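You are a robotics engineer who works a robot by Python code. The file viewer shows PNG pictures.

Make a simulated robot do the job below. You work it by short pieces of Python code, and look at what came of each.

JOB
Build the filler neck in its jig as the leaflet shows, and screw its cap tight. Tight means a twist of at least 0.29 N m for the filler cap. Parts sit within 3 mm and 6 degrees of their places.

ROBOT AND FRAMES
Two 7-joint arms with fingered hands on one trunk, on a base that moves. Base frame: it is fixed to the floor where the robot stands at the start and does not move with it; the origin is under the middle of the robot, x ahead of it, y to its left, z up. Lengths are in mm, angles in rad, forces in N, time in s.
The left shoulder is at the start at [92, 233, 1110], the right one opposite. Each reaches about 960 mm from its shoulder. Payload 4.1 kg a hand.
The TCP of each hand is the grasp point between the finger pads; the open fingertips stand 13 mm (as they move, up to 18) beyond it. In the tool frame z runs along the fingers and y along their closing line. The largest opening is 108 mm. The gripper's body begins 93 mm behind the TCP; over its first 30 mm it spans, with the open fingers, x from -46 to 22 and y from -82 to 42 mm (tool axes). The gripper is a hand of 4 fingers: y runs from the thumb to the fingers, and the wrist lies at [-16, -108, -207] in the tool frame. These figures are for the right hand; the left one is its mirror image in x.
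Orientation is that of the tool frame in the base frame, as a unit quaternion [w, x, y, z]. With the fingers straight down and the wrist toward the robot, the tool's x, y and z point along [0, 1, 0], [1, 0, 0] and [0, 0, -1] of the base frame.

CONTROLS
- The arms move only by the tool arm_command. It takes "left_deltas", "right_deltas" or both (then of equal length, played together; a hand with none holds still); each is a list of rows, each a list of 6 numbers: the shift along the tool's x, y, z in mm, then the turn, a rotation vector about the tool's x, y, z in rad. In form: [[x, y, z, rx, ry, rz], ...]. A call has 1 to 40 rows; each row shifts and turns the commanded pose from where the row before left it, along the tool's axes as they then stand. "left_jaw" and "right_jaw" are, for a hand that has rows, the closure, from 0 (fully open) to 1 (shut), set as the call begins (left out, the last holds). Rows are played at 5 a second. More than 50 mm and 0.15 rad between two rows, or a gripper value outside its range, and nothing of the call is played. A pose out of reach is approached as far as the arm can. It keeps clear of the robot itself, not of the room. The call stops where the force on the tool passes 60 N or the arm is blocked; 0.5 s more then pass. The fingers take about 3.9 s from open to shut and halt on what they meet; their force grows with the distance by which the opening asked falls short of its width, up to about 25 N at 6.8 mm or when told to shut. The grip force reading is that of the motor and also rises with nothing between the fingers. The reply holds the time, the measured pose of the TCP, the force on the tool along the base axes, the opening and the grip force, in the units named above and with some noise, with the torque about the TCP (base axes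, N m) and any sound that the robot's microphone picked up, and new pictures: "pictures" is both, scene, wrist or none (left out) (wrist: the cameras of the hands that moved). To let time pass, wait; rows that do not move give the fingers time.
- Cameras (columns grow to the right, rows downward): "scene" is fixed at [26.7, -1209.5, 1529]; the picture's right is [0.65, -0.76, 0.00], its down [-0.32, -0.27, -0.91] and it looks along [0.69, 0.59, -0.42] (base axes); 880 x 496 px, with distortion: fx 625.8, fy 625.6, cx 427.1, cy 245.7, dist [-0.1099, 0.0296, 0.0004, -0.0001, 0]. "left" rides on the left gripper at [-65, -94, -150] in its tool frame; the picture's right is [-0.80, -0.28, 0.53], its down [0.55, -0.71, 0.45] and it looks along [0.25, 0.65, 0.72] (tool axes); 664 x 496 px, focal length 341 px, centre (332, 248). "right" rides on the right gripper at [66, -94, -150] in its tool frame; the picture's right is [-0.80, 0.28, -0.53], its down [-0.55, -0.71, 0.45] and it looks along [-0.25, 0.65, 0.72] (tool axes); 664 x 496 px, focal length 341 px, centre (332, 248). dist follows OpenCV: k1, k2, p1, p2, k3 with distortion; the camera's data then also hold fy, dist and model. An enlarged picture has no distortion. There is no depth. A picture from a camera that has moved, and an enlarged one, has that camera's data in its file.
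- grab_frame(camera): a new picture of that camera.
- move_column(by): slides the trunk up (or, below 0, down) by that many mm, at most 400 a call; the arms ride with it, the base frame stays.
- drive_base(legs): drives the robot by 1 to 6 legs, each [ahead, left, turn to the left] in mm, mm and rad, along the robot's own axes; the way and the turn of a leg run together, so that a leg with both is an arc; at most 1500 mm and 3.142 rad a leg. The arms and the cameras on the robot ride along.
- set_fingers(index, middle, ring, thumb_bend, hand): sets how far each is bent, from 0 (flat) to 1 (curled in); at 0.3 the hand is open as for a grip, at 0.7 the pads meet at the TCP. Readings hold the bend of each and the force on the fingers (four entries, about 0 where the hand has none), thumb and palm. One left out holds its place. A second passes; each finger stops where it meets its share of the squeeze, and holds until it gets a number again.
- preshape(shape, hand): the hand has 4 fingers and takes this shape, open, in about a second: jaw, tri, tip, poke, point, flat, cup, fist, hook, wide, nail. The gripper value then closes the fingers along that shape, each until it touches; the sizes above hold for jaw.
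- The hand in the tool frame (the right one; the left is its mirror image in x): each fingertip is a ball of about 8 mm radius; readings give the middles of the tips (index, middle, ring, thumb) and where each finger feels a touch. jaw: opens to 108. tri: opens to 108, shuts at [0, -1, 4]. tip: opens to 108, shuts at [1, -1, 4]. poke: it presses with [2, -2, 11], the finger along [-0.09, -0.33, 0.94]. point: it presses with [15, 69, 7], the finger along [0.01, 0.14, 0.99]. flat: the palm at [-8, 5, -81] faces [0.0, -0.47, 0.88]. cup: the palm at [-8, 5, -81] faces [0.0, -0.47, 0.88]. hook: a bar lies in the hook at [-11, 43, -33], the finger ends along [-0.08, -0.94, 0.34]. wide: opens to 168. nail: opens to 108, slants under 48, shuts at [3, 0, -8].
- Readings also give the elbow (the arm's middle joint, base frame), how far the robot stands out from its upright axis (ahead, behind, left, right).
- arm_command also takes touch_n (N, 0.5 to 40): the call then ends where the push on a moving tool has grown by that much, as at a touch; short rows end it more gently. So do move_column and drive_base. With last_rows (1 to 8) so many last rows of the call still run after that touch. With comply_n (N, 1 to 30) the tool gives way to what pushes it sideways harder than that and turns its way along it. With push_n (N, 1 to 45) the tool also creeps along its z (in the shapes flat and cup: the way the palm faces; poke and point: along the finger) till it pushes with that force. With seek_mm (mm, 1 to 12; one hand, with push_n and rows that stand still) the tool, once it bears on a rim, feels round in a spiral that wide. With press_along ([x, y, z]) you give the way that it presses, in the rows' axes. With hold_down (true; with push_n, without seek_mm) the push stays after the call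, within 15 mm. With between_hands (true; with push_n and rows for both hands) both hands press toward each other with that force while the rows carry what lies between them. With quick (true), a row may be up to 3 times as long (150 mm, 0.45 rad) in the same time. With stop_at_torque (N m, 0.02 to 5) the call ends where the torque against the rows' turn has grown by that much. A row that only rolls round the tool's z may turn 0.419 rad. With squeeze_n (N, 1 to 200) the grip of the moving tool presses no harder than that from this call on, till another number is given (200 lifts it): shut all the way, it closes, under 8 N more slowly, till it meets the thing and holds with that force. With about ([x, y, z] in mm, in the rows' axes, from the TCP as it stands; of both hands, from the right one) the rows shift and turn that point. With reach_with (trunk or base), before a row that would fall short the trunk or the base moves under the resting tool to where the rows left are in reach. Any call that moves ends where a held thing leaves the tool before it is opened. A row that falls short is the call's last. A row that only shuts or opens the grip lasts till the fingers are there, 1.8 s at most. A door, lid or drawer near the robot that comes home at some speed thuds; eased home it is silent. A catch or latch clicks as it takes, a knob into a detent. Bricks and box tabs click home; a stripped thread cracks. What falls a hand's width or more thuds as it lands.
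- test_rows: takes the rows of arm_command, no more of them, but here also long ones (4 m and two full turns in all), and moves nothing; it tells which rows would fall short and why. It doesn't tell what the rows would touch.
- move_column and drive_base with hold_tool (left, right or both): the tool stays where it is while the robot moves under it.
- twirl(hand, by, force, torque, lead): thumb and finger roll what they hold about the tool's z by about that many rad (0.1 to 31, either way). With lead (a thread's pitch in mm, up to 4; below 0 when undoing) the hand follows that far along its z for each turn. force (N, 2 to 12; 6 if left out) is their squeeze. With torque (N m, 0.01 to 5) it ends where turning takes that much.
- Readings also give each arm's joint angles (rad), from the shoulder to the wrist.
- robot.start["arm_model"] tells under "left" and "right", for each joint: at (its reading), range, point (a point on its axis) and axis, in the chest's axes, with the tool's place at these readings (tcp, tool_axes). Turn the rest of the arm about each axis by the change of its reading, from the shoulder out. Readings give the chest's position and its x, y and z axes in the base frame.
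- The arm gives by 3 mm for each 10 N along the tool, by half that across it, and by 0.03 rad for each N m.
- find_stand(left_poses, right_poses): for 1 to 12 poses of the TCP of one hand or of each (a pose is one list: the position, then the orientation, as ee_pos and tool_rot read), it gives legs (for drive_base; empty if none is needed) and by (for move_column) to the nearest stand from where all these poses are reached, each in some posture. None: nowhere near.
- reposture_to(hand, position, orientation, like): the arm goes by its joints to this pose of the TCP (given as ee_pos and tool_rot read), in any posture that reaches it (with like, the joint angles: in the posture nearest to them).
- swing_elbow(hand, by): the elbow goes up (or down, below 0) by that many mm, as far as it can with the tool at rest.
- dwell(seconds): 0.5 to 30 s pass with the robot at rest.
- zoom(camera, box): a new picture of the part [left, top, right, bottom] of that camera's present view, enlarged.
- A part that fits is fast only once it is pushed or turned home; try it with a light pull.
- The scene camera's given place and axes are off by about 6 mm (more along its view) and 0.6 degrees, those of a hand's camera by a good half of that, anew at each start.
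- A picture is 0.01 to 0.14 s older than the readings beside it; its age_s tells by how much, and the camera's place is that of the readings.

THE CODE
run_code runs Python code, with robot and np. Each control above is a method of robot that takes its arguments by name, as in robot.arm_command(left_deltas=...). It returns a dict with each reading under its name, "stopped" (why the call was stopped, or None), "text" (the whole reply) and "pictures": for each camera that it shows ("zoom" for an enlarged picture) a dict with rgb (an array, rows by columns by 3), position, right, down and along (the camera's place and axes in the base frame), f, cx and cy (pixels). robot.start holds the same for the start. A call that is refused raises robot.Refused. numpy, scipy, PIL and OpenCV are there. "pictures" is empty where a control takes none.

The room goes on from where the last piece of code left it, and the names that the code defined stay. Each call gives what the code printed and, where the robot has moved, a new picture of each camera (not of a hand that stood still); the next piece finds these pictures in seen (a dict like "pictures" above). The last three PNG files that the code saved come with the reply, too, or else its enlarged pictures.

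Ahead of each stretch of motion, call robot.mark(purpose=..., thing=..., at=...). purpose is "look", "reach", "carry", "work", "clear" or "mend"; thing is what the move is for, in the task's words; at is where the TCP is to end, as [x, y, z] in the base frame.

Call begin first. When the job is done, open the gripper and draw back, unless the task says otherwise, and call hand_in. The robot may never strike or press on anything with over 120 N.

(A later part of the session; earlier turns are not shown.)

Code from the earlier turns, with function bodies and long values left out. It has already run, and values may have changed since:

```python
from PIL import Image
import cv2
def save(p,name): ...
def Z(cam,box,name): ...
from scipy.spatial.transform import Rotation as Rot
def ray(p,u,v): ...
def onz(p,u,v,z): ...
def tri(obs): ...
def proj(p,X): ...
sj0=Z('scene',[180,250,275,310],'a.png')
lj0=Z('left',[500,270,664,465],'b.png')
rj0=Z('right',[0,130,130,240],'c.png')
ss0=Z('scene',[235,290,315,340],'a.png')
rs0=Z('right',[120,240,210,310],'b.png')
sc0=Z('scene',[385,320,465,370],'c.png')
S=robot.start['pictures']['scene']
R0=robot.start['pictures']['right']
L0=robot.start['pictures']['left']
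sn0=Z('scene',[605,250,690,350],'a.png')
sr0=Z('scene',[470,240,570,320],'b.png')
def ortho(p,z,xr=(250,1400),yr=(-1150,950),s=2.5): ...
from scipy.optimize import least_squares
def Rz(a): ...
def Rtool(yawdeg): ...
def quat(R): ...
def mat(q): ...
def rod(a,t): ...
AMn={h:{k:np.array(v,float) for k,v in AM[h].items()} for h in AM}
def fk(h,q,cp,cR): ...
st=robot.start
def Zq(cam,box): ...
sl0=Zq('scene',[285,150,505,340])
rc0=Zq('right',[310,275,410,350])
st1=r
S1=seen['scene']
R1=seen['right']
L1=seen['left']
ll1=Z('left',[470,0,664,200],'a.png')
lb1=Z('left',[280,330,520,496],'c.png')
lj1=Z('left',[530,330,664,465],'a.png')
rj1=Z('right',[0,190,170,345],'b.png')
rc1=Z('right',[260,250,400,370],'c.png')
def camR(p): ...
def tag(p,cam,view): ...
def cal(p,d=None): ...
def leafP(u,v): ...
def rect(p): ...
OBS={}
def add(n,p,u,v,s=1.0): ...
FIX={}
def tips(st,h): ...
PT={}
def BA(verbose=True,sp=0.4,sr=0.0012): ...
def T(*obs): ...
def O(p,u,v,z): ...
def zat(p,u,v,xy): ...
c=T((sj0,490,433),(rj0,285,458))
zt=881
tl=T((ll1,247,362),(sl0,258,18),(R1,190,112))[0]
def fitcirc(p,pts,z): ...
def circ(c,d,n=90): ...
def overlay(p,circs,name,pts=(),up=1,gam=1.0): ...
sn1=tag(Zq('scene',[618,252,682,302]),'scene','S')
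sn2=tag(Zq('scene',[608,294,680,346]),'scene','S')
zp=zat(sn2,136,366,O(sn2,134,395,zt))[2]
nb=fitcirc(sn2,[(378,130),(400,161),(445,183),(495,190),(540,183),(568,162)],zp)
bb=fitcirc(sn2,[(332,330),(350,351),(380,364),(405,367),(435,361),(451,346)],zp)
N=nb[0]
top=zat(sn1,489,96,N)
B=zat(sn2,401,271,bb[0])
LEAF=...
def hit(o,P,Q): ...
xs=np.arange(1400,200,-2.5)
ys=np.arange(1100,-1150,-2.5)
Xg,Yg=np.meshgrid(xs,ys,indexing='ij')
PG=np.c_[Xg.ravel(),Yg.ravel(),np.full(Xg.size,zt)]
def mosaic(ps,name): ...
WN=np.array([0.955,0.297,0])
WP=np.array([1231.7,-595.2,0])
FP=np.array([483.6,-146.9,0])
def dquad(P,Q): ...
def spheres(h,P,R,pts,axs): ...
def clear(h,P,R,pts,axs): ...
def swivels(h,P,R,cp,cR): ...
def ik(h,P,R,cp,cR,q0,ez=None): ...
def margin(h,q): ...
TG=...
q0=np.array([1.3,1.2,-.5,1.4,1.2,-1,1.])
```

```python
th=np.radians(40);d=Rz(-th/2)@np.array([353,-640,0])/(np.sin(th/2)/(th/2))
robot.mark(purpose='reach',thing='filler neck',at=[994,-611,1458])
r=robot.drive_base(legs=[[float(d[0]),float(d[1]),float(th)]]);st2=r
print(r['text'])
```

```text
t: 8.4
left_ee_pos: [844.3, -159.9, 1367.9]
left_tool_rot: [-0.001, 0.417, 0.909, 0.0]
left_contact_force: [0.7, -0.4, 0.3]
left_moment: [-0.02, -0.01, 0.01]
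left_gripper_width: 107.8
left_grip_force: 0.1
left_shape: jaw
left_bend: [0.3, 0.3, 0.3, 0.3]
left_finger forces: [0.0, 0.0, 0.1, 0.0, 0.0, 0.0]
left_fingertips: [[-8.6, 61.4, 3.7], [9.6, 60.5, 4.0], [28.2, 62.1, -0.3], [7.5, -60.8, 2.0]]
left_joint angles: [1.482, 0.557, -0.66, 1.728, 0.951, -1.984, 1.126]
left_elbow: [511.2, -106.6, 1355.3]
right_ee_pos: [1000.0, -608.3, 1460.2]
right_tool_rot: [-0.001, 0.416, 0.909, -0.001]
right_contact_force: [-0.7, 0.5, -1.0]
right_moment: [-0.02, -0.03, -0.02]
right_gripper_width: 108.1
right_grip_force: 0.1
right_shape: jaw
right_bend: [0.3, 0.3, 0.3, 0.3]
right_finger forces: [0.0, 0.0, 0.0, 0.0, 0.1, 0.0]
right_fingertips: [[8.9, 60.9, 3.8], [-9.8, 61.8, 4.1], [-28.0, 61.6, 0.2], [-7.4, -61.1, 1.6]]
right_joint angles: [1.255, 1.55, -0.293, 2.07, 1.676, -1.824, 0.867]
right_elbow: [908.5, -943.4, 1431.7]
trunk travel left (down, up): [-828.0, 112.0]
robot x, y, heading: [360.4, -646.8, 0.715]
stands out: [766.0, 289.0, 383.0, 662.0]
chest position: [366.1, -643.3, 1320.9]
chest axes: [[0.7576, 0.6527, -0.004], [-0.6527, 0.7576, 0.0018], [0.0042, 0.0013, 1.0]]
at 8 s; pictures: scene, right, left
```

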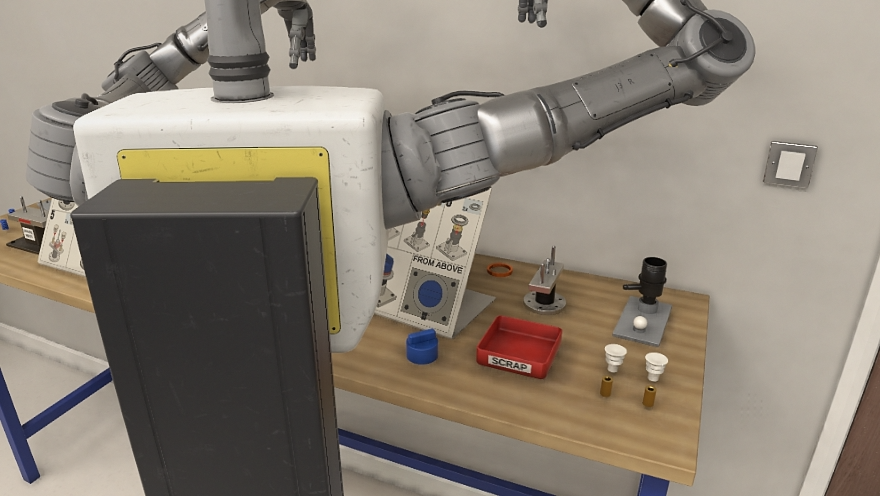

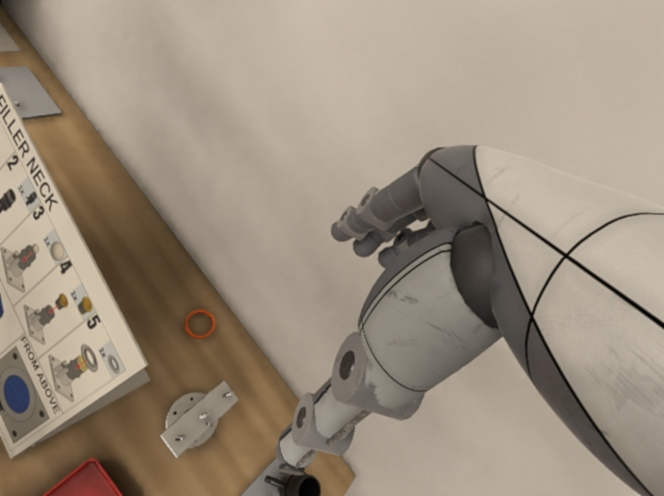

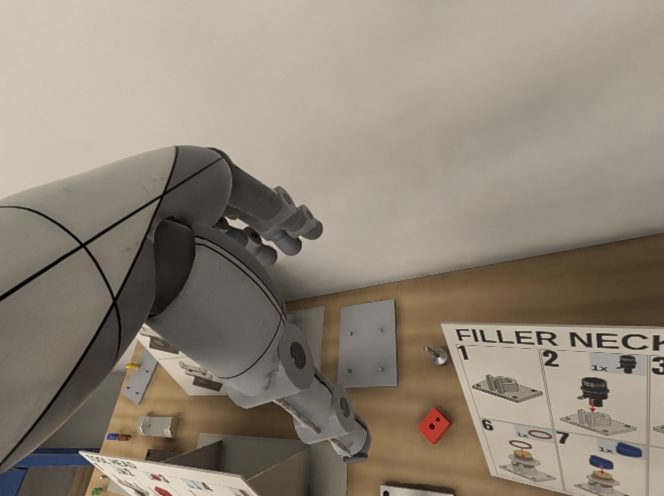

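```python
S2=tag(seen['scene'],'scene','S');R2=tag(seen['right'],'right','R2');L2=tag(seen['left'],'left','L2')
VIEW={'scene':'S','left':'L2','right':'R2'}
def Z(cam,box,name=None,gam=1.0):
    p=tag(robot.zoom(camera=cam,box=[int(round(b)) for b in box])['pictures']['zoom'],cam,VIEW[cam])
    if name: overlay(p,[],name,gam=gam)
    return p
le2=Z('left',[70,330,290,496],'a.png',.8)
le2b=Z('left',[90,340,200,450],'b.png',.8)
le2c=Z('left',[170,380,370,496],'c.png',.7)
```

```text
at 8 s; pictures: a.png, b.png, c.png
```

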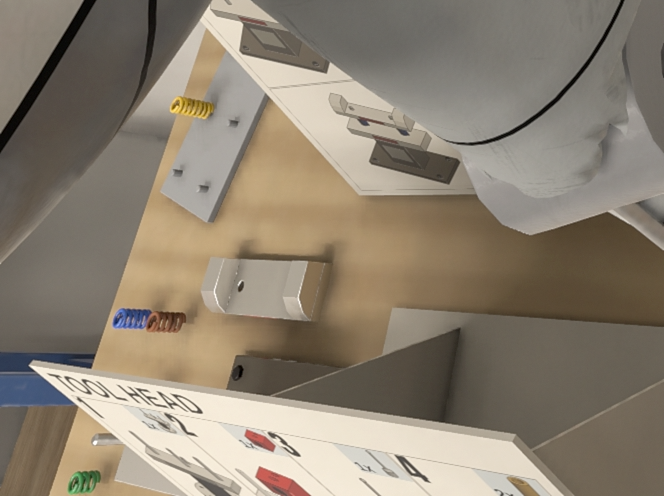

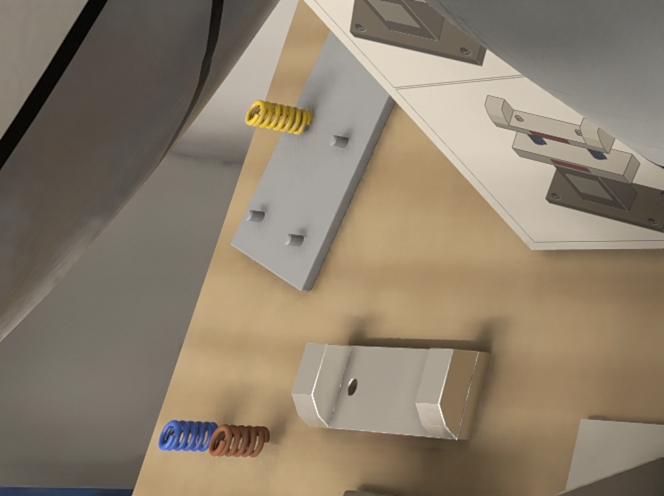

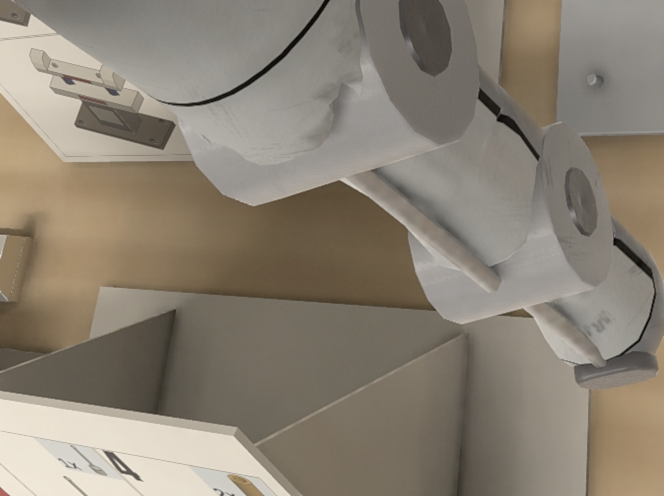

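```python
mosaic([S1,R1,R0,L1,L0,R2,L2],'a.png')
le2d=Z('left',[0,400,130,496],'b.png',.8)
sx=Z('scene',[560,300,880,496],'c.png',.9)
```

```text
at 8 s; pictures: a.png, b.png, c.png
```

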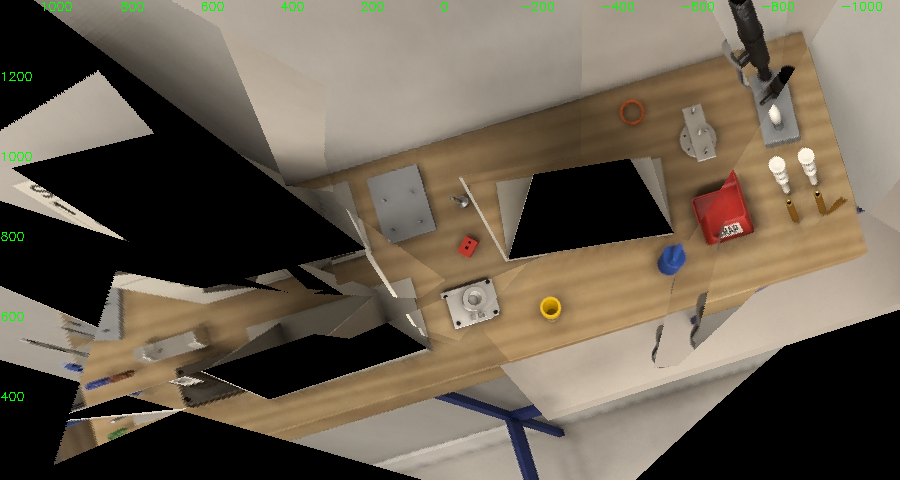

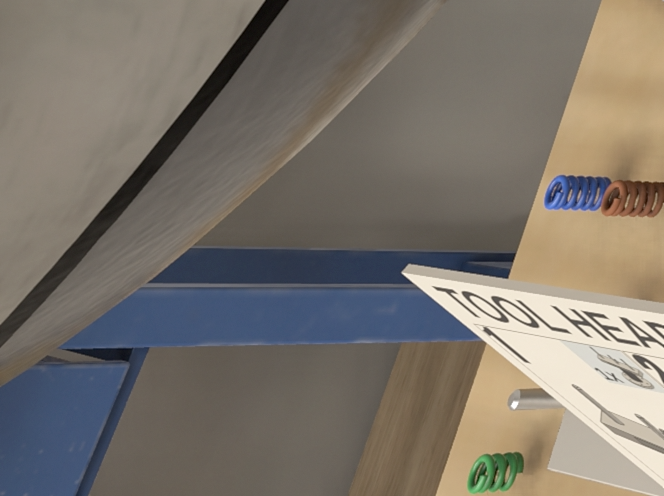

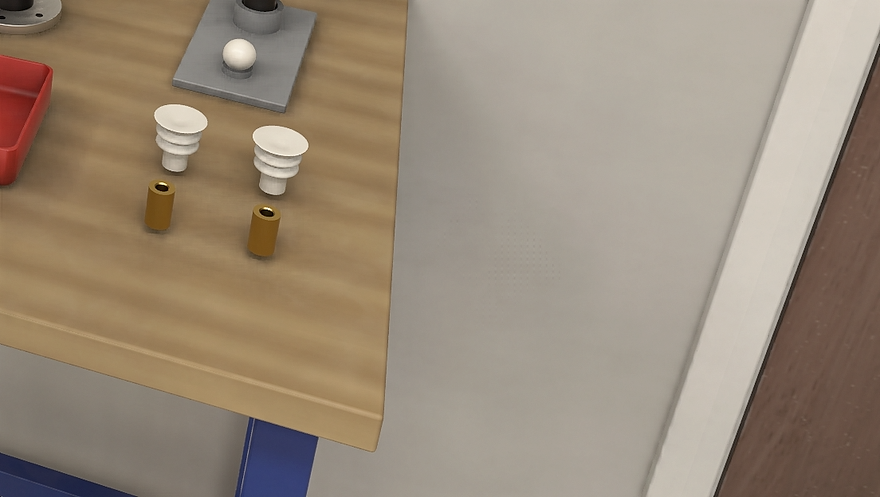

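```python
def Zat(cam,X,half,name=None,gam=1.0,full=None):
    f=full if full is not None else tag(robot.grab_frame(camera=cam)['pictures'][cam],cam,VIEW[cam])
    u,v=proj(cal(f),np.array(X,float))[0];H,W=f['rgb'].shape[:2];hw=half*W/H
    u=np.clip(u,hw*.6,W-hw*.6);v=np.clip(v,half*.6,H-half*.6)
    hw=min(hw,u,W-u);hh=min(half,v,H-v)
    return Z(cam,[u-hw,v-hh,u+hw,v+hh],name,gam)
rs2=Z('right',[150,300,260,465]);overlay(rs2,[([1121,-483.4,889],58.6)],'a.png')
lp2=Z('left',[385,335,485,450]);overlay(lp2,[],'b.png',pts=[PT['redbig'],PT['redsmall'],PT['pintop']])
rn2=Z('right',[255,460,335,496]);overlay(rn2,[([1163.3,-830.2,997.8],40.9)],'c.png',gam=.7)
rl2=Z('right',[0,150,160,460]); ll2=Z('left',[440,320,664,496])
```

```text
at 8 s; pictures: a.png, b.png, c.png
```

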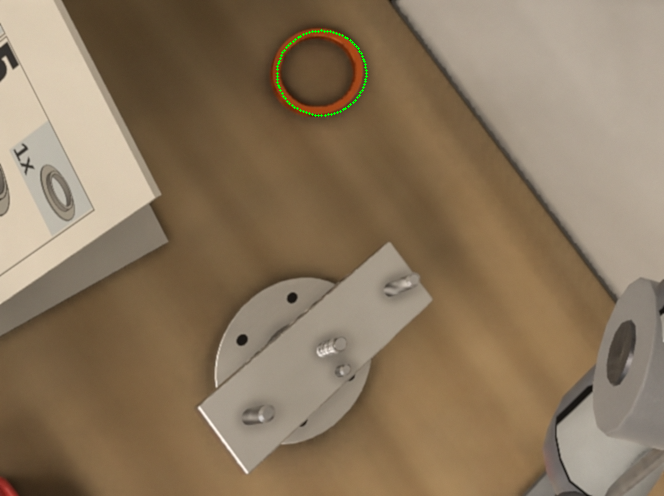

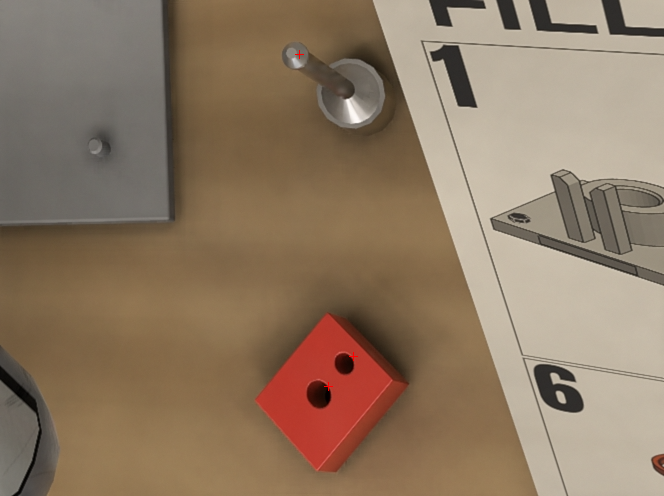

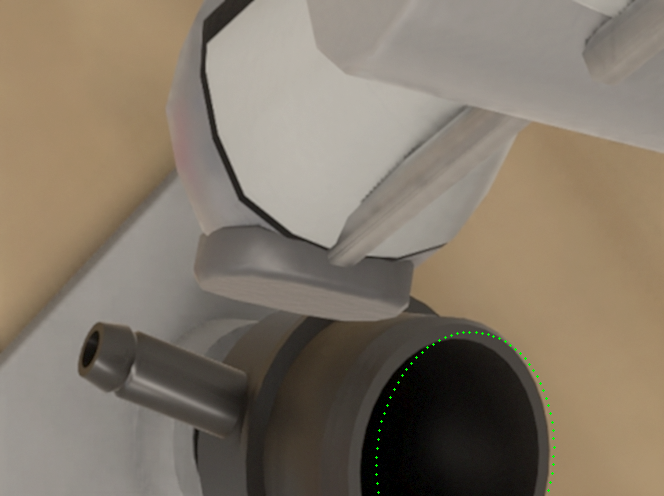

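```python
for n,l in dict(redbig=[(lp2,318.5,394)],redsmall=[(lp2,344,363)],pintop=[(lp2,293,54)],thole1=[(sr0,522,335),(rs2,292,298)],thole2=[(sr0,495,378.5),(rs2,242,340)],
   tpinA=[(sr0,648,37),(rs2,413,279)],tpinB=[(sr0,579,146),(rs2,266,413)],spout=[(sn1,171,347),(rn2,90,348)],sealc=[(sr0,313.5,175.5),(rs2,320.5,72.5)]).items():
    for p,u,v in l: add(n,p,u,v,1.2)
BA()
from scipy.interpolate import PchipInterpolator, CubicSpline
cur=st2
def pose(h,s=None):
    s=cur if s is None else s; return np.array(s[h+'_ee_pos'],float),mat(s[h+'_tool_rot'])
def yawof(R): return np.degrees(np.arctan2(R[1,1],R[0,1]))
def path(h,wps,v=46,w=0.135,n=None,ease=2.5,start=None,rad=60):
    P0,R0_=pose(h) if start is None else start
    Ps=[P0]+[np.array(p,float) for p,_ in wps];Rs=[R0_]+[Rtool(r) if np.isscalar(r) else r for _,r in wps]
    DP=[];DQ=[];S_=[0]
    for i in range(len(wps)):
        rv=Rot.from_matrix(Rs[i+1]@Rs[i].T).as_rotvec();c=max(np.linalg.norm(Ps[i+1]-Ps[i])/v,np.linalg.norm(rv)/w,1e-3);k=max(2,int(c*40))
        for t in np.arange(k)/k: DP.append(Ps[i]+t*(Ps[i+1]-Ps[i]));DQ.append((Rot.from_rotvec(t*rv)*Rot.from_matrix(Rs[i])).as_quat())
    DP.append(Ps[-1]);DQ.append(Rot.from_matrix(Rs[-1]).as_quat());DP=np.array(DP);DQ=np.array(DQ)
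    for i in range(1,len(DQ)):
        if DQ[i]@DQ[i-1]<0: DQ[i]*=-1
    D=np.c_[DP,DQ];m=len(D);hw=int(rad/v*40) if len(wps)>1 else 0
    D=np.array([D[i-min(hw,i,m-1-i):i+min(hw,i,m-1-i)+1].mean(0) for i in range(m)])
    Q=Rot.from_quat(D[:,3:]);ds=np.maximum(np.linalg.norm(np.diff(D[:,:3],axis=0),axis=1)/v,(Q[1:]*Q[:-1].inv()).magnitude()/w);s=np.r_[0,np.cumsum(ds)]
    def prof(n): i=np.arange(n);return np.minimum(1,np.minimum(i+1,n-i)/(ease+.5))
    k=1
    while prof(k).sum()<s[-1]: k+=1
    n=max(k,n or 0);u=np.cumsum(prof(n));u=u/u[-1]*s[-1]
    E=np.array([np.interp(u,s,D[:,j]) for j in range(7)]).T
    return [(e[:3],Rot.from_quat(e[3:]).as_matrix()) for e in E]
CMD={}
def rows(h,poses,start=None):
    P,R=pose(h) if start is None else start;out=[]
    for p,r in poses:
        out.append([float(x) for x in np.r_[R.T@(p-P),Rot.from_matrix(R.T@r).as_rotvec()]]);P,R=p,r
    return out
def show(hs=('right',)):
    print('t',cur['t'],'stopped',cur['stopped'])
    for h in hs:
        P,R=pose(h);print(h,P,'yaw %.1f'%yawof(R),'z',R[:,2],'F',cur[h+'_contact_force'],'M',cur[h+'_moment'],'w',cur[h+'_gripper_width'],'g',cur[h+'_grip_force'])
        print('  tips',cur[h+'_fingertips'],'ff',cur[h+'_finger forces']);print('  q',cur[h+'_joint angles'],'elbow',cur[h+'_elbow'],'clear',np.round(clear(h,*fk(h,cur[h+'_joint angles'],np.array(cur['chest position']),np.array(cur['chest axes']).T))))
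    for l in cur['text'].split('\n'):
        if l.split(':')[0] not in st: print('  >>',l)
def act(**k):
    global cur
    cur=robot.arm_command(**k);show([h for h in('left','right') if h+'_deltas' in k]);return cur
NV=[2]
def newview():
    NV[0]+=1;VIEW['left']='L%d'%NV[0];VIEW['right']='R%d'%NV[0]
pr=path('right',[([1140,-835,1075],0)]);pl=path('left',[([560,10,1330],0),([480,85,1160],-15)])
n=max(len(pr),len(pl));pr=path('right',[([1140,-835,1075],0)],n=n);pl=path('left',[([560,10,1330],0),([480,85,1160],-15)],n=n)
print(n,robot.test_rows(left_deltas=rows('left',pl),right_deltas=rows('right',pr))['text'])
def simul(h,poses,q=None,ez=None):
    q=np.array(cur[h+'_joint angles']) if q is None else q;cp=np.array(cur['chest position']);cR=np.array(cur['chest axes']).T
    for P,R in poses:
        q,e=ik(h,P,R,cp,cR,q,ez);f=fk(h,q,cp,cR);print(h,np.round(P),'e%.0f m%.2f'%(e,margin(h,q)),np.round(clear(h,*f)),'elb',np.round(f[2][3]),np.round(q,2))
    return q
simul('left',pl[::2]+pl[-1:]);simul('right',pr[::2]+pr[-1:])
```

```text
scene [  1.274  -1.754 -18.105] [ 0.454 -0.414  0.193] sd [2.298 2.582 3.719] [0.147 0.105 0.145]
left [4.604 1.949 1.188] [-0.177  0.318  0.295] sd [1.694 1.519 1.748] [0.14  0.177 0.137]
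right [0.93  1.249 6.111] [-0.301  0.001 -0.376] sd [1.73  1.667 1.39 ] [0.14  0.132 0.13 ]
rms 0.3458895525429134
bFR [ 690.813 -116.308  896.336] [1.015 1.46  1.226]
bNR [ 618.26  -138.207  896.253] [1.087 1.478 1.132]
bNL [590.456 -46.281 896.411] [1.13  1.487 1.221]
bFL [663.115 -24.34  896.334] [1.1   1.43  2.102]
socket [644.899 -80.088 925.923] [1.038 1.442 1.18 ]
strainer [ 612.328 -282.056  924.411] [1.175 1.582 0.931]
redbig [783.731 -78.34  903.039] [0.957 1.431 1.412]
redsmall [796.82  -85.522 903.501] [0.985 1.431 1.53 ]
pintop [894.42  -66.095 966.512] [0.991 1.443 1.501]
thole1 [1059.036 -613.942  890.149] [1.876 2.144 2.187]
thole2 [1026.383 -623.729  890.319] [1.823 2.132 2.09 ]
tpinA [1095.078 -633.342  997.312] [1.747 2.118 2.092]
tpinB [1006.626 -660.188  997.124] [1.598 2.09  1.834]
spout [1119.715 -788.537  941.61 ] [1.928 2.447 2.209]
sealc [1118.905 -484.568  888.361] [2.077 2.088 2.437]
14 every row is in reach
left fingertips at the last pose, as now bent (base frame): [[535.0, 60.0, 1157.0], [540.0, 78.0, 1157.0], [545.0, 96.0, 1161.0], [421.0, 107.0, 1159.0]]
right fingertips at the last pose, as now bent (base frame): [[1198.0, -826.0, 1071.0], [1199.0, -845.0, 1071.0], [1199.0, -863.0, 1075.0], [1076.0, -841.0, 1073.0]]
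left [ 832. -152. 1366.] e0 m0.04 [231. 180.] elb [ 503.  -97. 1349.] [ 1.46  0.58 -0.64  1.75  0.97 -1.97  1.09]
left [ 769. -115. 1358.] e0 m0.05 [233. 225.] elb [ 446.  -63. 1319.] [ 1.32  0.71 -0.49  1.9   1.06 -1.95  0.91]
left [ 694.  -70. 1348.] e0 m0.08 [244. 281.] elb [ 378.  -40. 1287.] [ 1.15  0.84 -0.28  2.    1.2  -1.93  0.66]
left [ 619.  -25. 1338.] e0 m0.09 [213. 338.] elb [ 312.  -32. 1263.] [ 0.99  0.94 -0.05  2.    1.38 -1.92  0.37]
left [ 553.   18. 1305.] e0 m0.08 [184. 388.] elb [ 259.  -37. 1233.] [ 0.81  1.    0.14  1.95  1.5  -1.92  0.05]
left [ 515.   52. 1234.] e0 m0.12 [136. 415.] elb [ 222.  -55. 1189.] [ 0.63  0.98  0.24  1.89  1.51 -1.89 -0.23]
left [ 486.   80. 1172.] e0 m0.14 [113. 436.] elb [ 199.  -70. 1162.] [ 0.51  0.96  0.27  1.8   1.51 -1.86 -0.47]
left [ 480.   85. 1160.] e0 m0.15 [111. 440.] elb [ 196.  -73. 1157.] [ 0.49  0.96  0.28  1.78  1.5  -1.86 -0.52]
right [1004. -615. 1450.] e0 m0.22 [322. 146.] elb [ 906. -951. 1427.] [ 1.2   1.58 -0.29  2.08  1.66 -1.79  0.86]
right [1023. -646. 1396.] e0 m0.35 [282. 136.] elb [  853. -1013.  1448.] [ 0.95  1.81 -0.3   2.16  1.66 -1.5   0.88]
right [1047. -684. 1332.] e0 m0.27 [249. 125.] elb [  790. -1044.  1496.] [ 0.81  2.06 -0.52  2.24  1.61 -1.14  0.95]
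right [1070. -722. 1268.] e0 m0.23 [237. 114.] elb [  770. -1048.  1512.] [ 0.73  2.15 -0.73  2.28  1.43 -0.93  1.08]
right [1093. -759. 1203.] e0 m0.25 [230. 105.] elb [  774. -1048.  1508.] [ 0.66  2.15 -0.91  2.26  1.19 -0.79  1.27]
right [1117. -797. 1139.] e0 m0.32 [213.  95.] elb [  791. -1046.  1490.] [ 0.58  2.09 -1.06  2.2   0.95 -0.71  1.48]
right [1136. -829. 1086.] e0 m0.41 [211.  88.] elb [  809. -1045.  1466.] [ 0.53  2.02 -1.16  2.1   0.78 -0.67  1.64]
right [1140. -835. 1075.] e0 m0.43 [213.  87.] elb [  813. -1045.  1460.] [ 0.52  2.   -1.17  2.08  0.76 -0.66  1.67]
at 8 s; pictures: scene
```

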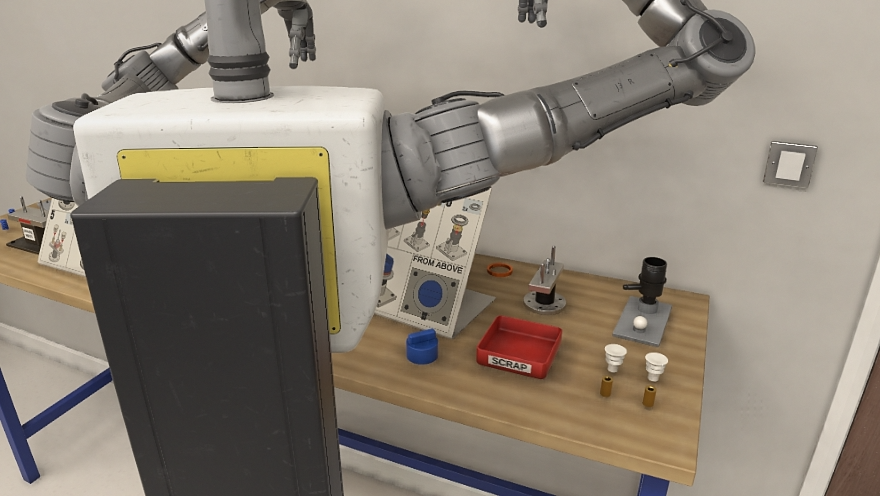

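```python
robot.mark(purpose='reach',thing='filler neck',at=[1161,-831,983])
cur=robot.preshape(shape='tri',hand='right')
pr=path('right',[([1161,-831,1050],0)]);n=max(len(pr),14);pr=path('right',[([1161,-831,1050],0)],n=n);pl=path('left',[([560,10,1330],0),([480,85,1160],-15)],n=n)
act(left_deltas=rows('left',pl),right_deltas=rows('right',pr),right_jaw=0.3);newview()
```

```text
t 13.3 stopped None
left [ 478.    84.6 1159.6] yaw -15.1 z [-0.001  0.002 -1.   ] F [0.3, -0.1, -0.4] M [-0.01, -0.04, 0.0] w 107.8 g 0.0
  tips [[-8.6, 61.4, 3.7], [10.2, 61.9, 3.7], [28.2, 62.1, -0.3], [7.5, -60.8, 2.0]] ff [0.0, 0.1, 0.1, 0.0, 0.1, 0.0]
  q [0.44, 1.403, -0.112, 1.782, 1.859, -1.354, -0.578] elbow [103.5, -66.0, 1283.5] clear [118. 447.]
right [1161.1 -833.2 1052.5] yaw 0.0 z [-0.001  0.004 -1.   ] F [0.5, 0.6, 0.5] M [-0.01, -0.02, -0.01] w 76.9 g 0.0
  tips [[8.8, 44.6, 5.1], [-8.2, 45.5, 3.9], [-27.1, -8.0, -59.1], [-5.1, -46.2, 3.0]] ff [0.0, 0.0, 0.0, 0.0, 0.0, 0.0]
  q [0.408, 1.927, -1.068, 1.997, 0.745, -0.654, 1.662] elbow [828.8, -1043.7, 1439.0] clear [212.  70.]
  >> left joints allow a turn about the tool's z of: [2.618, -3.142]
  >> right joints allow a turn about the tool's z of: [1.92, -0.524]
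at 13 s; pictures: scene, right, left
```

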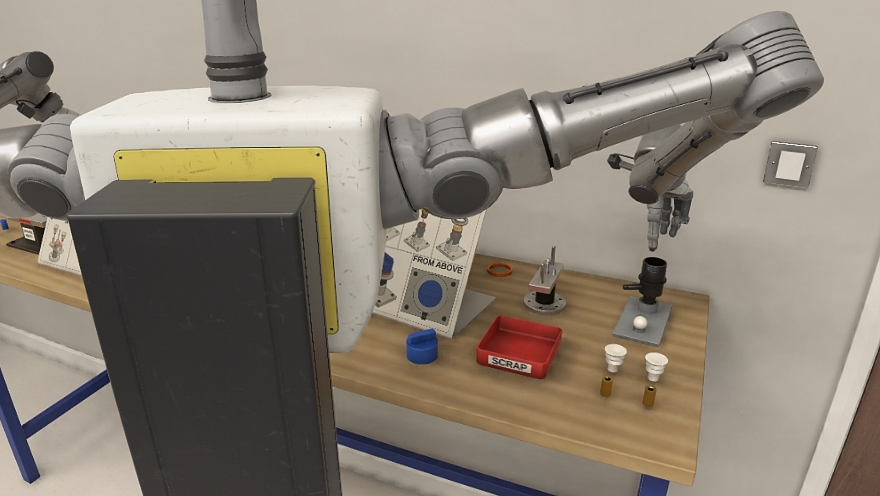

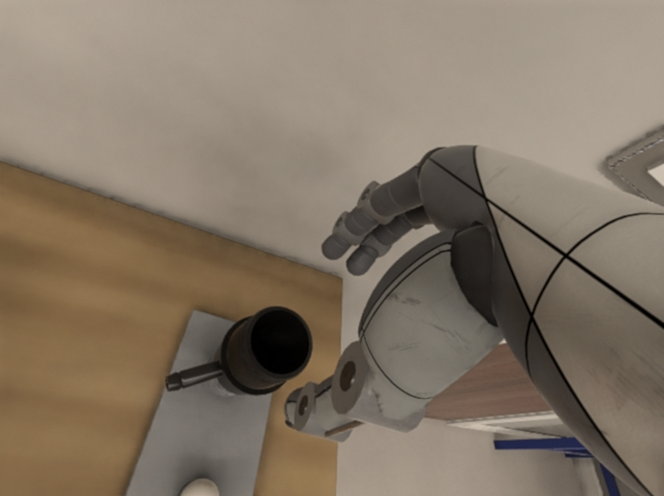

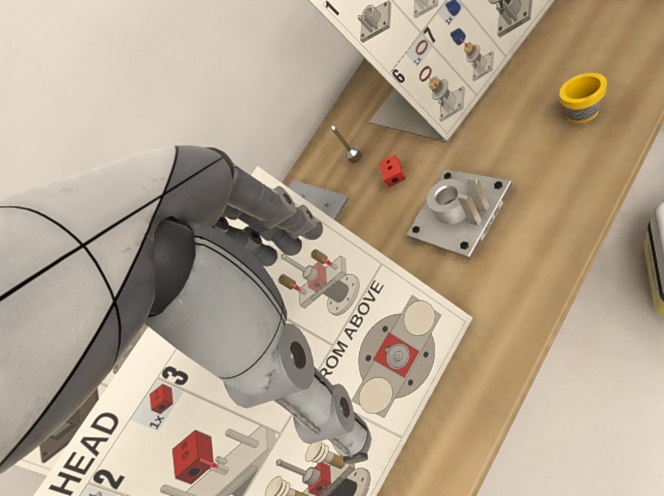

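```python
st3=cur;R3=tag(seen['right'],'right','R3');L3=tag(seen['left'],'left','L3')
rn3=Z('right',[160,295,325,410],'a.png',.55)
lj3=Z('left',[400,165,520,260],'b.png')
sn3=Z('scene',[610,205,720,305],'c.png',.7)
ls3=Z('left',[530,60,640,140])
```

```text
at 13 s; pictures: a.png, b.png, c.png
```

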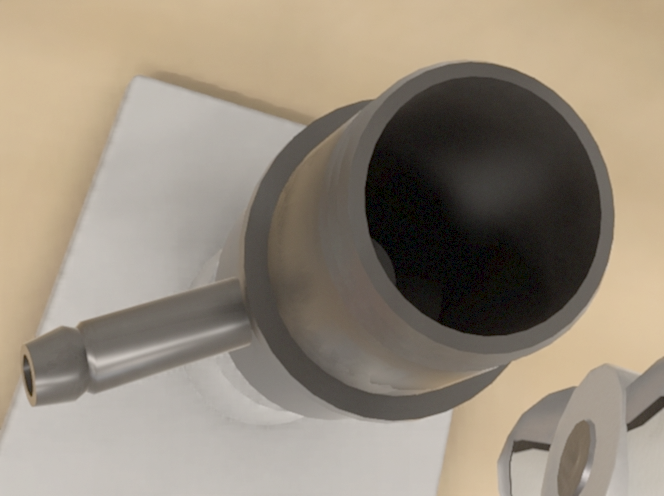

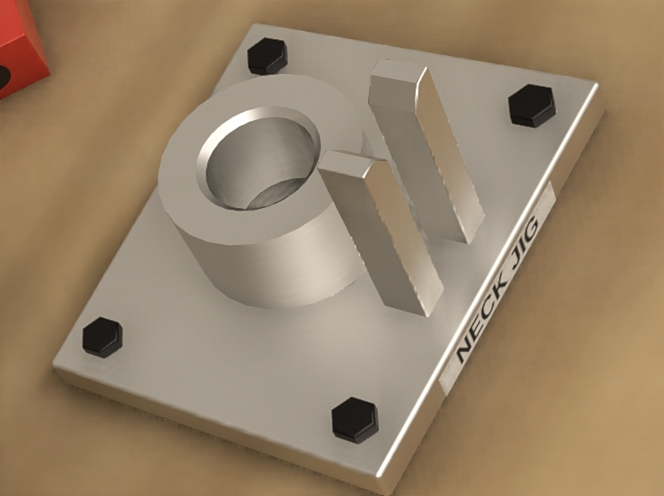

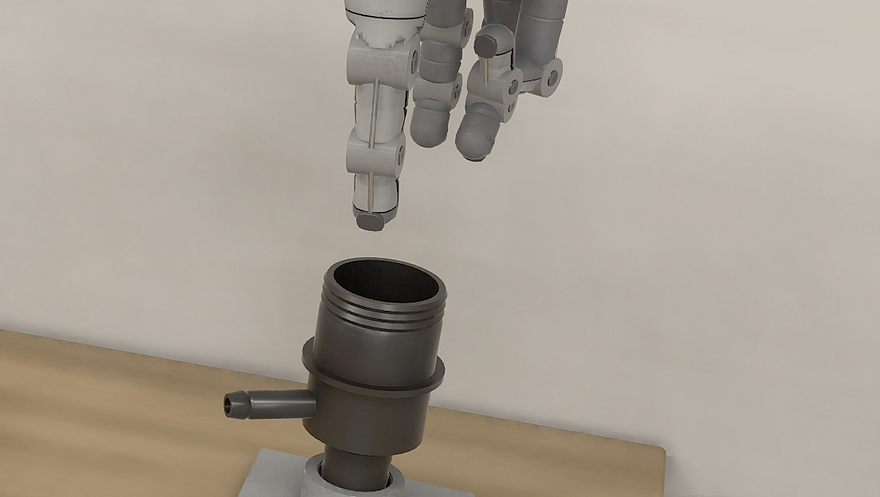

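```python
from scipy.ndimage import map_coordinates, gaussian_filter
def edgefit(p,c,d,rng=6,sign=0,arc=None,it=3,gam=.6,fixd=False,ret=False,chan=None):
    q=cal(p);g=(p['rgb']/255.)**gam;g=g.mean(2) if chan is None else g@np.array(chan,float);g=gaussian_filter(g,.8);c=np.array(c,float)
    a=np.radians(np.arange(0,360,3) if arc is None else np.concatenate([np.arange(x,y,2) for x,y in arc]))
    for k in range(it):
        e=np.c_[np.cos(a),np.sin(a),0*a];uv=proj(q,c+e*d/2);t=proj(q,c+e*d/2+.1*np.c_[-np.sin(a),np.cos(a),0*a])-uv;nn=np.c_[t[:,1],-t[:,0]];nn/=np.linalg.norm(nn,axis=1)[:,None]
        nn*=np.sign(((proj(q,c+e*(d/2+.1))-uv)*nn).sum(1))[:,None]
        r_=max(2.5,rng/(1+k));s=np.arange(-r_,r_+.01,.25);X=uv[:,None]+s[None,:,None]*nn[:,None]
        v=np.gradient(map_coordinates(g,[X[...,1],X[...,0]],order=3,mode='nearest'),axis=1);v=np.abs(v) if sign==0 else sign*v
        j=v.argmax(1);ok=(j>0)&(j<len(s)-1)&(v.max(1)>0.001);U=X[np.arange(len(a)),j][ok];Pw=np.array([onz(q,u_,v_,c[2])[:2] for u_,v_ in U])
        so=least_squares(lambda x:np.linalg.norm(Pw-x[:2],axis=1)-(d/2 if fixd else x[2]),[c[0],c[1],d/2],loss='cauchy',f_scale=.4 if k==0 else .15)
        c[:2]=so.x[:2];d=d if fixd else 2*so.x[2]
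    inl=np.abs(so.fun)<.35
    if ret: return c,d,U[inl]
    return c,round(float(d),2),'%d/%d'%(inl.sum(),len(a))
def addc(n,p,c,s=.8):
    OBS[n]=[o for o in OBS.get(n,[]) if o[0] is not p];add(n,p,*proj(cal(p),c)[0],s)
f=fitcirc(rn3,[(365,200),(470,76),(601,210),(492,336)],998);f=edgefit(rn3,f[0],f[1],sign=1);print(f);addc('necktop',rn3,f[0])
f=fitcirc(sn1,[(383,80),(460,53),(595,112),(520,139)],998);f=edgefit(sn1,f[0],f[1],sign=1,rng=3);print(f);addc('necktop',sn1,f[0])
f=fitcirc(lj3,[(197,168),(272,107),(321,145),(245,210)],926);print(f);addc('socket',lj3,f[0],1.2)
f=edgefit(ls3,PT['strainer'],35.7,rng=14,sign=1);print(f);addc('strainer',ls3,f[0],1.2);overlay(ls3,[f[:2],(f[0],47)],'b.png')
for n,l in dict(spout=[(rn3,28,375)],bFR=[(lj3,266,53)],bNR=[(lj3,531,102)],bNL=[(lj3,353,417)],bFL=[(lj3,101,334)],standBL=[(rn3,137,76),(sn2,303,17)]).items():
    for p,u,v in l: add(n,p,u,v,1.2)
for n,X,u,v in[('t4',tips(st3,'right')[0],428.5,129),('t5',tips(st3,'right')[1],474,140)]:
    FIX[n]=X;add(n,sn3,u,v,2)
BA()
rt3=Z('right',[310,220,390,285]);overlay(rt3,[],'a.png',pts=tips(st3,'right')[:2],gam=.7)
print(np.degrees(np.arctan2(*(PT['spout']-PT['necktop'])[1::-1])),PT['spout']-PT['necktop'])
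```

```text
(array([1158.94 , -831.573,  998.   ]), 40.68, '120/120')
(array([1159.333, -831.128,  998.   ]), 40.8, '120/120')
(array([643.879, -79.028, 926.   ]), np.float64(31.13), array([ 0.06, -0.06,  0.06, -0.06]))
(array([ 612.014, -280.696,  924.411]), 35.59, '120/120')
scene [  1.73   -1.455 -19.352] [ 0.456 -0.422  0.2  ] sd [1.939 2.292 1.103] [0.112 0.082 0.053]
left [4.746 2.27  0.295] [-0.103  0.271  0.328] sd [1.382 1.341 1.34 ] [0.123 0.15  0.097]
right [1.532 0.985 5.744] [-0.359 -0.039 -0.379] sd [0.868 1.138 0.91 ] [0.085 0.086 0.097]
rms 0.3859511216984219
bFR [ 690.571 -116.342  896.056] [0.753 0.8   0.955]
bNR [ 617.992 -138.137  895.869] [0.752 0.799 0.911]
bNL [590.206 -46.144 896.194] [0.797 0.871 0.993]
bFL [662.886 -24.447 896.033] [0.831 0.85  1.253]
socket [644.738 -79.946 925.684] [0.76  0.828 0.952]
strainer [ 612.278 -282.099  924.078] [0.743 0.74  0.781]
redbig [783.652 -78.32  902.813] [0.798 0.848 1.1  ]
redsmall [796.769 -85.526 903.279] [0.833 0.849 1.27 ]
pintop [894.472 -66.187 966.414] [0.896 0.901 1.232]
thole1 [1058.634 -614.699  890.16 ] [1.246 0.881 1.1  ]
thole2 [1025.968 -624.489  890.332] [1.185 0.871 1.052]
tpinA [1094.844 -634.039  997.282] [1.223 0.834 0.976]
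tpinB [1006.338 -660.903  997.101] [1.056 0.807 0.867]
spout [1119.344 -789.352  941.618] [1.055 0.68  0.846]
sealc [1118.513 -485.28   888.39 ] [1.548 1.093 1.362]
necktop [1159.132 -831.953  997.928] [1.142 0.68  0.801]
standBL [1192.094 -778.717  887.333] [1.208 0.715 1.042]
133.04446485618186 [-39.788  42.601 -56.31 ]
at 13 s; pictures: b.png, a.png
```

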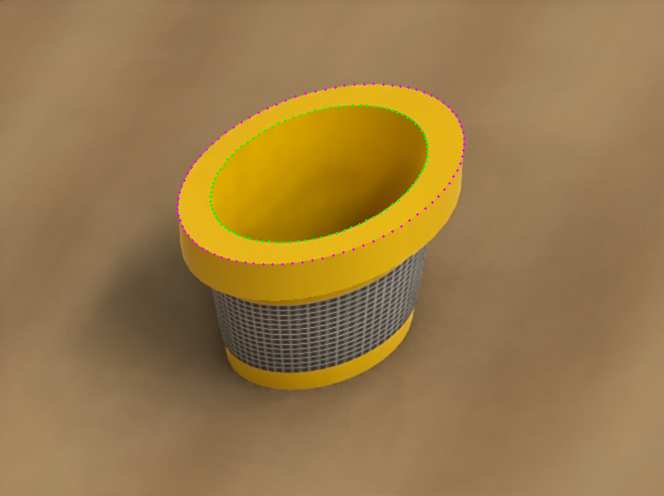

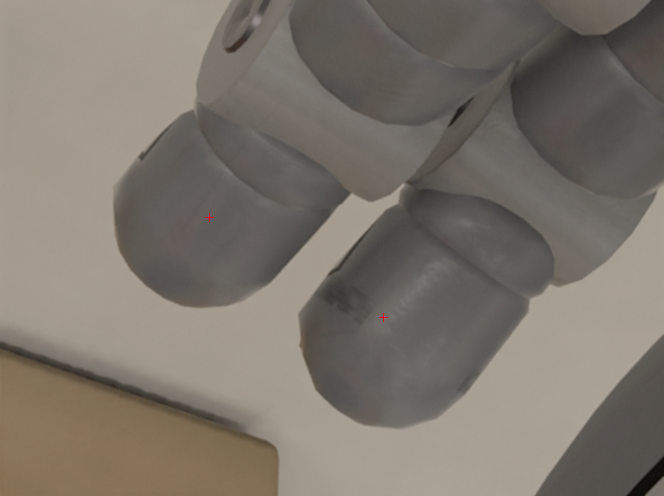

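```python
def go(h,wps,jaw=None,v=46,w=.135,rad=60,ease=2.5,hold=0,n=None,**k):
    rw=rows(h,path(h,wps,v=v,w=w,rad=rad,ease=ease,n=n))+[[0]*6]*hold;k[h+'_deltas']=rw
    if jaw is not None: k[h+'_jaw']=jaw
    return act(**k)
def jaw(h,val,n=1,**k):
    k[h+'_deltas']=[[0]*6]*n;k[h+'_jaw']=val;return act(**k)
N=PT['necktop']
go('right',[([N[0]+.5,N[1]-.5,982],0)],v=22,ease=1.5)
```

```text
t 14.7 stopped None
right [1158.5 -829.6  980.1] yaw 0.0 z [ 0.001 -0.001 -1.   ] F [-0.3, -0.1, 0.7] M [-0.03, -0.01, 0.0] w 76.9 g 0.0
  tips [[8.8, 44.6, 5.1], [-8.2, 45.5, 3.9], [-27.1, -8.0, -59.1], [-5.1, -46.2, 3.0]] ff [0.0, 0.0, 0.1, 0.0, 0.0, 0.0]
  q [0.333, 1.789, -1.094, 1.918, 0.538, -0.656, 1.792] elbow [846.9, -1038.8, 1387.0] clear [202.  72.]
  >> right joints allow a turn about the tool's z of: [2.094, -0.524]
at 15 s; pictures: scene, right
```

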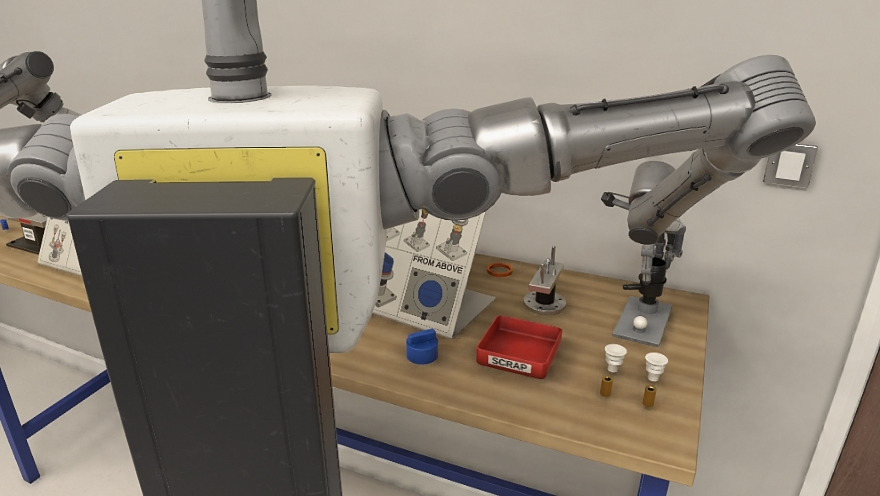

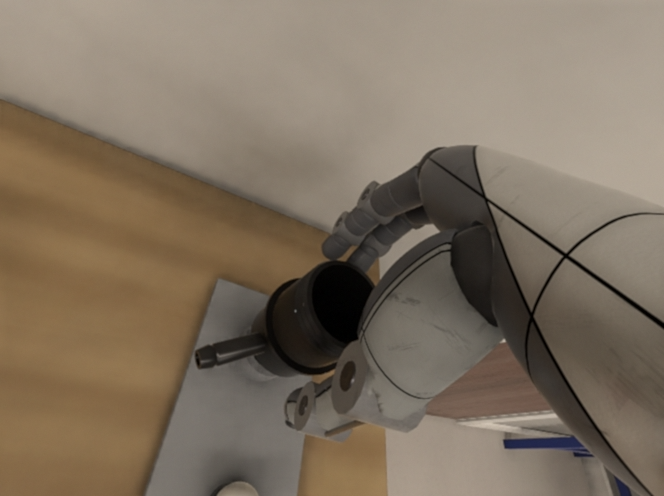

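```python
newview()
g=robot.grab_frame(camera='right');print(g.keys(),g['text'])
for i in range(6):
    g=robot.grab_frame(camera='right')['pictures']['right'];print(g['position'],g['along'],g['age_s'])
print(seen['right']['position'],pose('right')[0]+pose('right')[1]@[66,-94,-150])
for s_,p in((st,R0),(st1,R1),(st2,R2),(st3,R3),(st3,rn3),(cur,seen['right'])):
    P,R=pose('right',s_);print(R.T@(p['position']-P),R.T@p['along'],R.T@p['right'])
for s_,p in((st,L0),(st1,L1),(st2,L2),(st3,L3)):
    P,R=pose('left',s_);print(R.T@(p['position']-P),R.T@p['along'],R.T@p['right'])
rn4=Z('right',[190,250,380,390],'a.png',.55)
f=edgefit(rn4,N,40.7,sign=1,rng=8,fixd=True);print(f,N);overlay(rn4,[(N,40.7)],'a.png',pts=[PT['spout']],gam=.55)
```

```text
dict_keys(['stopped', 'text', 'taken', 'pictures']) taken
[1064.3 -764.7 1130.8] [ 0.652 -0.251 -0.715] 0.031
[1064.3 -764.7 1130.8] [ 0.652 -0.251 -0.715] 0.031
[1064.3 -764.7 1130.8] [ 0.652 -0.251 -0.715] 0.031
[1064.3 -764.7 1130.8] [ 0.652 -0.251 -0.715] 0.031
[1064.3 -764.7 1130.8] [ 0.652 -0.251 -0.715] 0.031
[1064.3 -764.7 1130.8] [ 0.652 -0.251 -0.715] 0.031
[1064.3 -764.7 1130.8] [1064.288 -763.388 1129.873]
[  64.425  -94.8   -150.018] [-0.25   0.649  0.719] [-0.797  0.284 -0.533]
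[  65.829  -93.3   -151.614] [-0.25   0.647  0.72 ] [-0.796  0.286 -0.533]
[  65.784  -95.666 -150.382] [-0.249  0.65   0.718] [-0.799  0.282 -0.532]
[  65.937  -94.712 -149.888] [-0.248  0.65   0.718] [-0.798  0.283 -0.532]
[  65.937  -94.712 -149.888] [-0.248  0.65   0.718] [-0.798  0.283 -0.532]
[  64.687  -93.987 -150.925] [-0.25   0.651  0.717] [-0.798  0.281 -0.534]
[ -64.177  -95.3   -149.682] [0.247 0.649 0.719] [-0.8   -0.283  0.53 ]
[ -64.675  -94.725 -150.116] [0.249 0.65  0.718] [-0.798 -0.282  0.532]
[ -64.715  -95.237 -151.139] [0.252 0.649 0.718] [-0.797 -0.282  0.534]
[ -65.694  -93.796 -148.531] [0.251 0.649 0.718] [-0.798 -0.282  0.533]
(array([1160.403, -831.844,  997.928]), 40.7, '81/120') [1159.132 -831.953  997.928]
at 15 s; pictures: a.png
```

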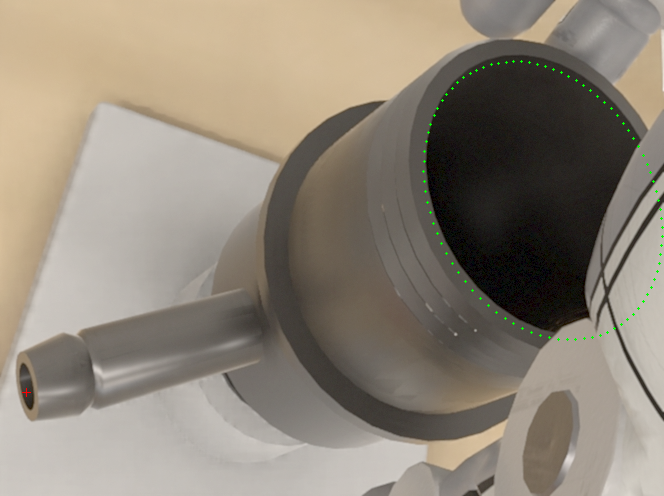

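```python
def orth(M): U,_,V=np.linalg.svd(M);return U@V
RCT={};PCT={'right':np.array([65.5,-94.4,-150.3]),'left':np.array([-65.3,-94.4,-150.0])}
for h,rg,al in(('right',[-.798,.283,-.532],[-.249,.649,.719]),('left',[-.798,-.282,.532],[.250,.649,.718])):
    RCT[h]=orth(np.stack([rg,np.cross(al,rg),al],1))
def campose(p):
    h=p['cam'];R=camR(p)@RCT[h].T;return np.array(p['position'])-R@PCT[h],R
def grab(h): return tag(robot.grab_frame(camera=h)['pictures'][h],h,VIEW[h])
def est(h):
    P1,R1_=pose(h);P2,R2_=campose(grab(h));return (P1+P2)/2,orth(R1_+R2_)
CMD['right']=(np.array([1159.1,-830.2,979.9]),Rtool(0));CMD['left']=(np.array([479.,85,1160]),Rtool(-15))
def go(h,wps,jaw=None,v=46,w=.135,rad=60,ease=2.5,hold=0,n=None,**k):
    ps=path(h,wps,v=v,w=w,rad=rad,ease=ease,n=n,start=CMD[h]);k[h+'_deltas']=rows(h,ps,start=CMD[h])+[[0]*6]*hold
    if jaw is not None: k[h+'_jaw']=jaw
    r=act(**k);newview();e=est(h)
    CMD[h]=ps[-1] if r['stopped'] is None and 'push_n' not in k and 'comply_n' not in k else e
    print('  est',e[0],'cmd',CMD[h][0],'diff',e[0]-CMD[h][0],np.degrees(Rot.from_matrix(e[1]@CMD[h][1].T).as_rotvec()));return r
def test(h,wps,**k):
    ps=path(h,wps,start=CMD[h],**k);print(len(ps),robot.test_rows(**{h+'_deltas':rows(h,ps,start=CMD[h])})['text']);return ps
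go('right',[([1160.3,-832.4,981.5],0)],jaw=1,hold=7,squeeze_n=20)
rn5=Z('right',[190,250,380,390],'a.png',.55)
sn5=Z('scene',[610,225,720,325],'b.png',.7)
```

```text
t 16.7 stopped None
right [1160.1 -830.6  982.1] yaw 0.0 z [ 0.001 -0.001 -1.   ] F [-0.3, 1.1, 0.7] M [-0.03, 0.01, -0.01] w 39.7 g 17.4
  tips [[9.6, 26.2, 4.4], [-9.2, 25.9, 4.2], [-27.4, -7.2, -61.7], [-2.8, -29.6, 2.9]] ff [9.1, 9.0, 0.0, 0.1, 17.8, 0.0]
  q [0.335, 1.792, -1.093, 1.916, 0.546, -0.653, 1.785] elbow [843.0, -1041.8, 1386.4] clear [203.  71.]
  >> left_mean force: [0.06, 0.09, 0.15]
  >> right_mean force: [0.14, 0.1, 0.16]
  >> right_touch: [[6.8, 22.4, 3.6], [-6.2, 20.0, 4.1], -, [-3.0, -24.2, 3.6]]
  >> right joints allow a turn about the tool's z of: [2.094, -0.524]
  est [1159.937 -830.878  982.44 ] cmd [1160.3 -832.4  981.5] diff [-0.363  1.522  0.94 ] [-0.035 -0.129  0.005]
at 17 s; pictures: scene, right, a.png, b.png
```

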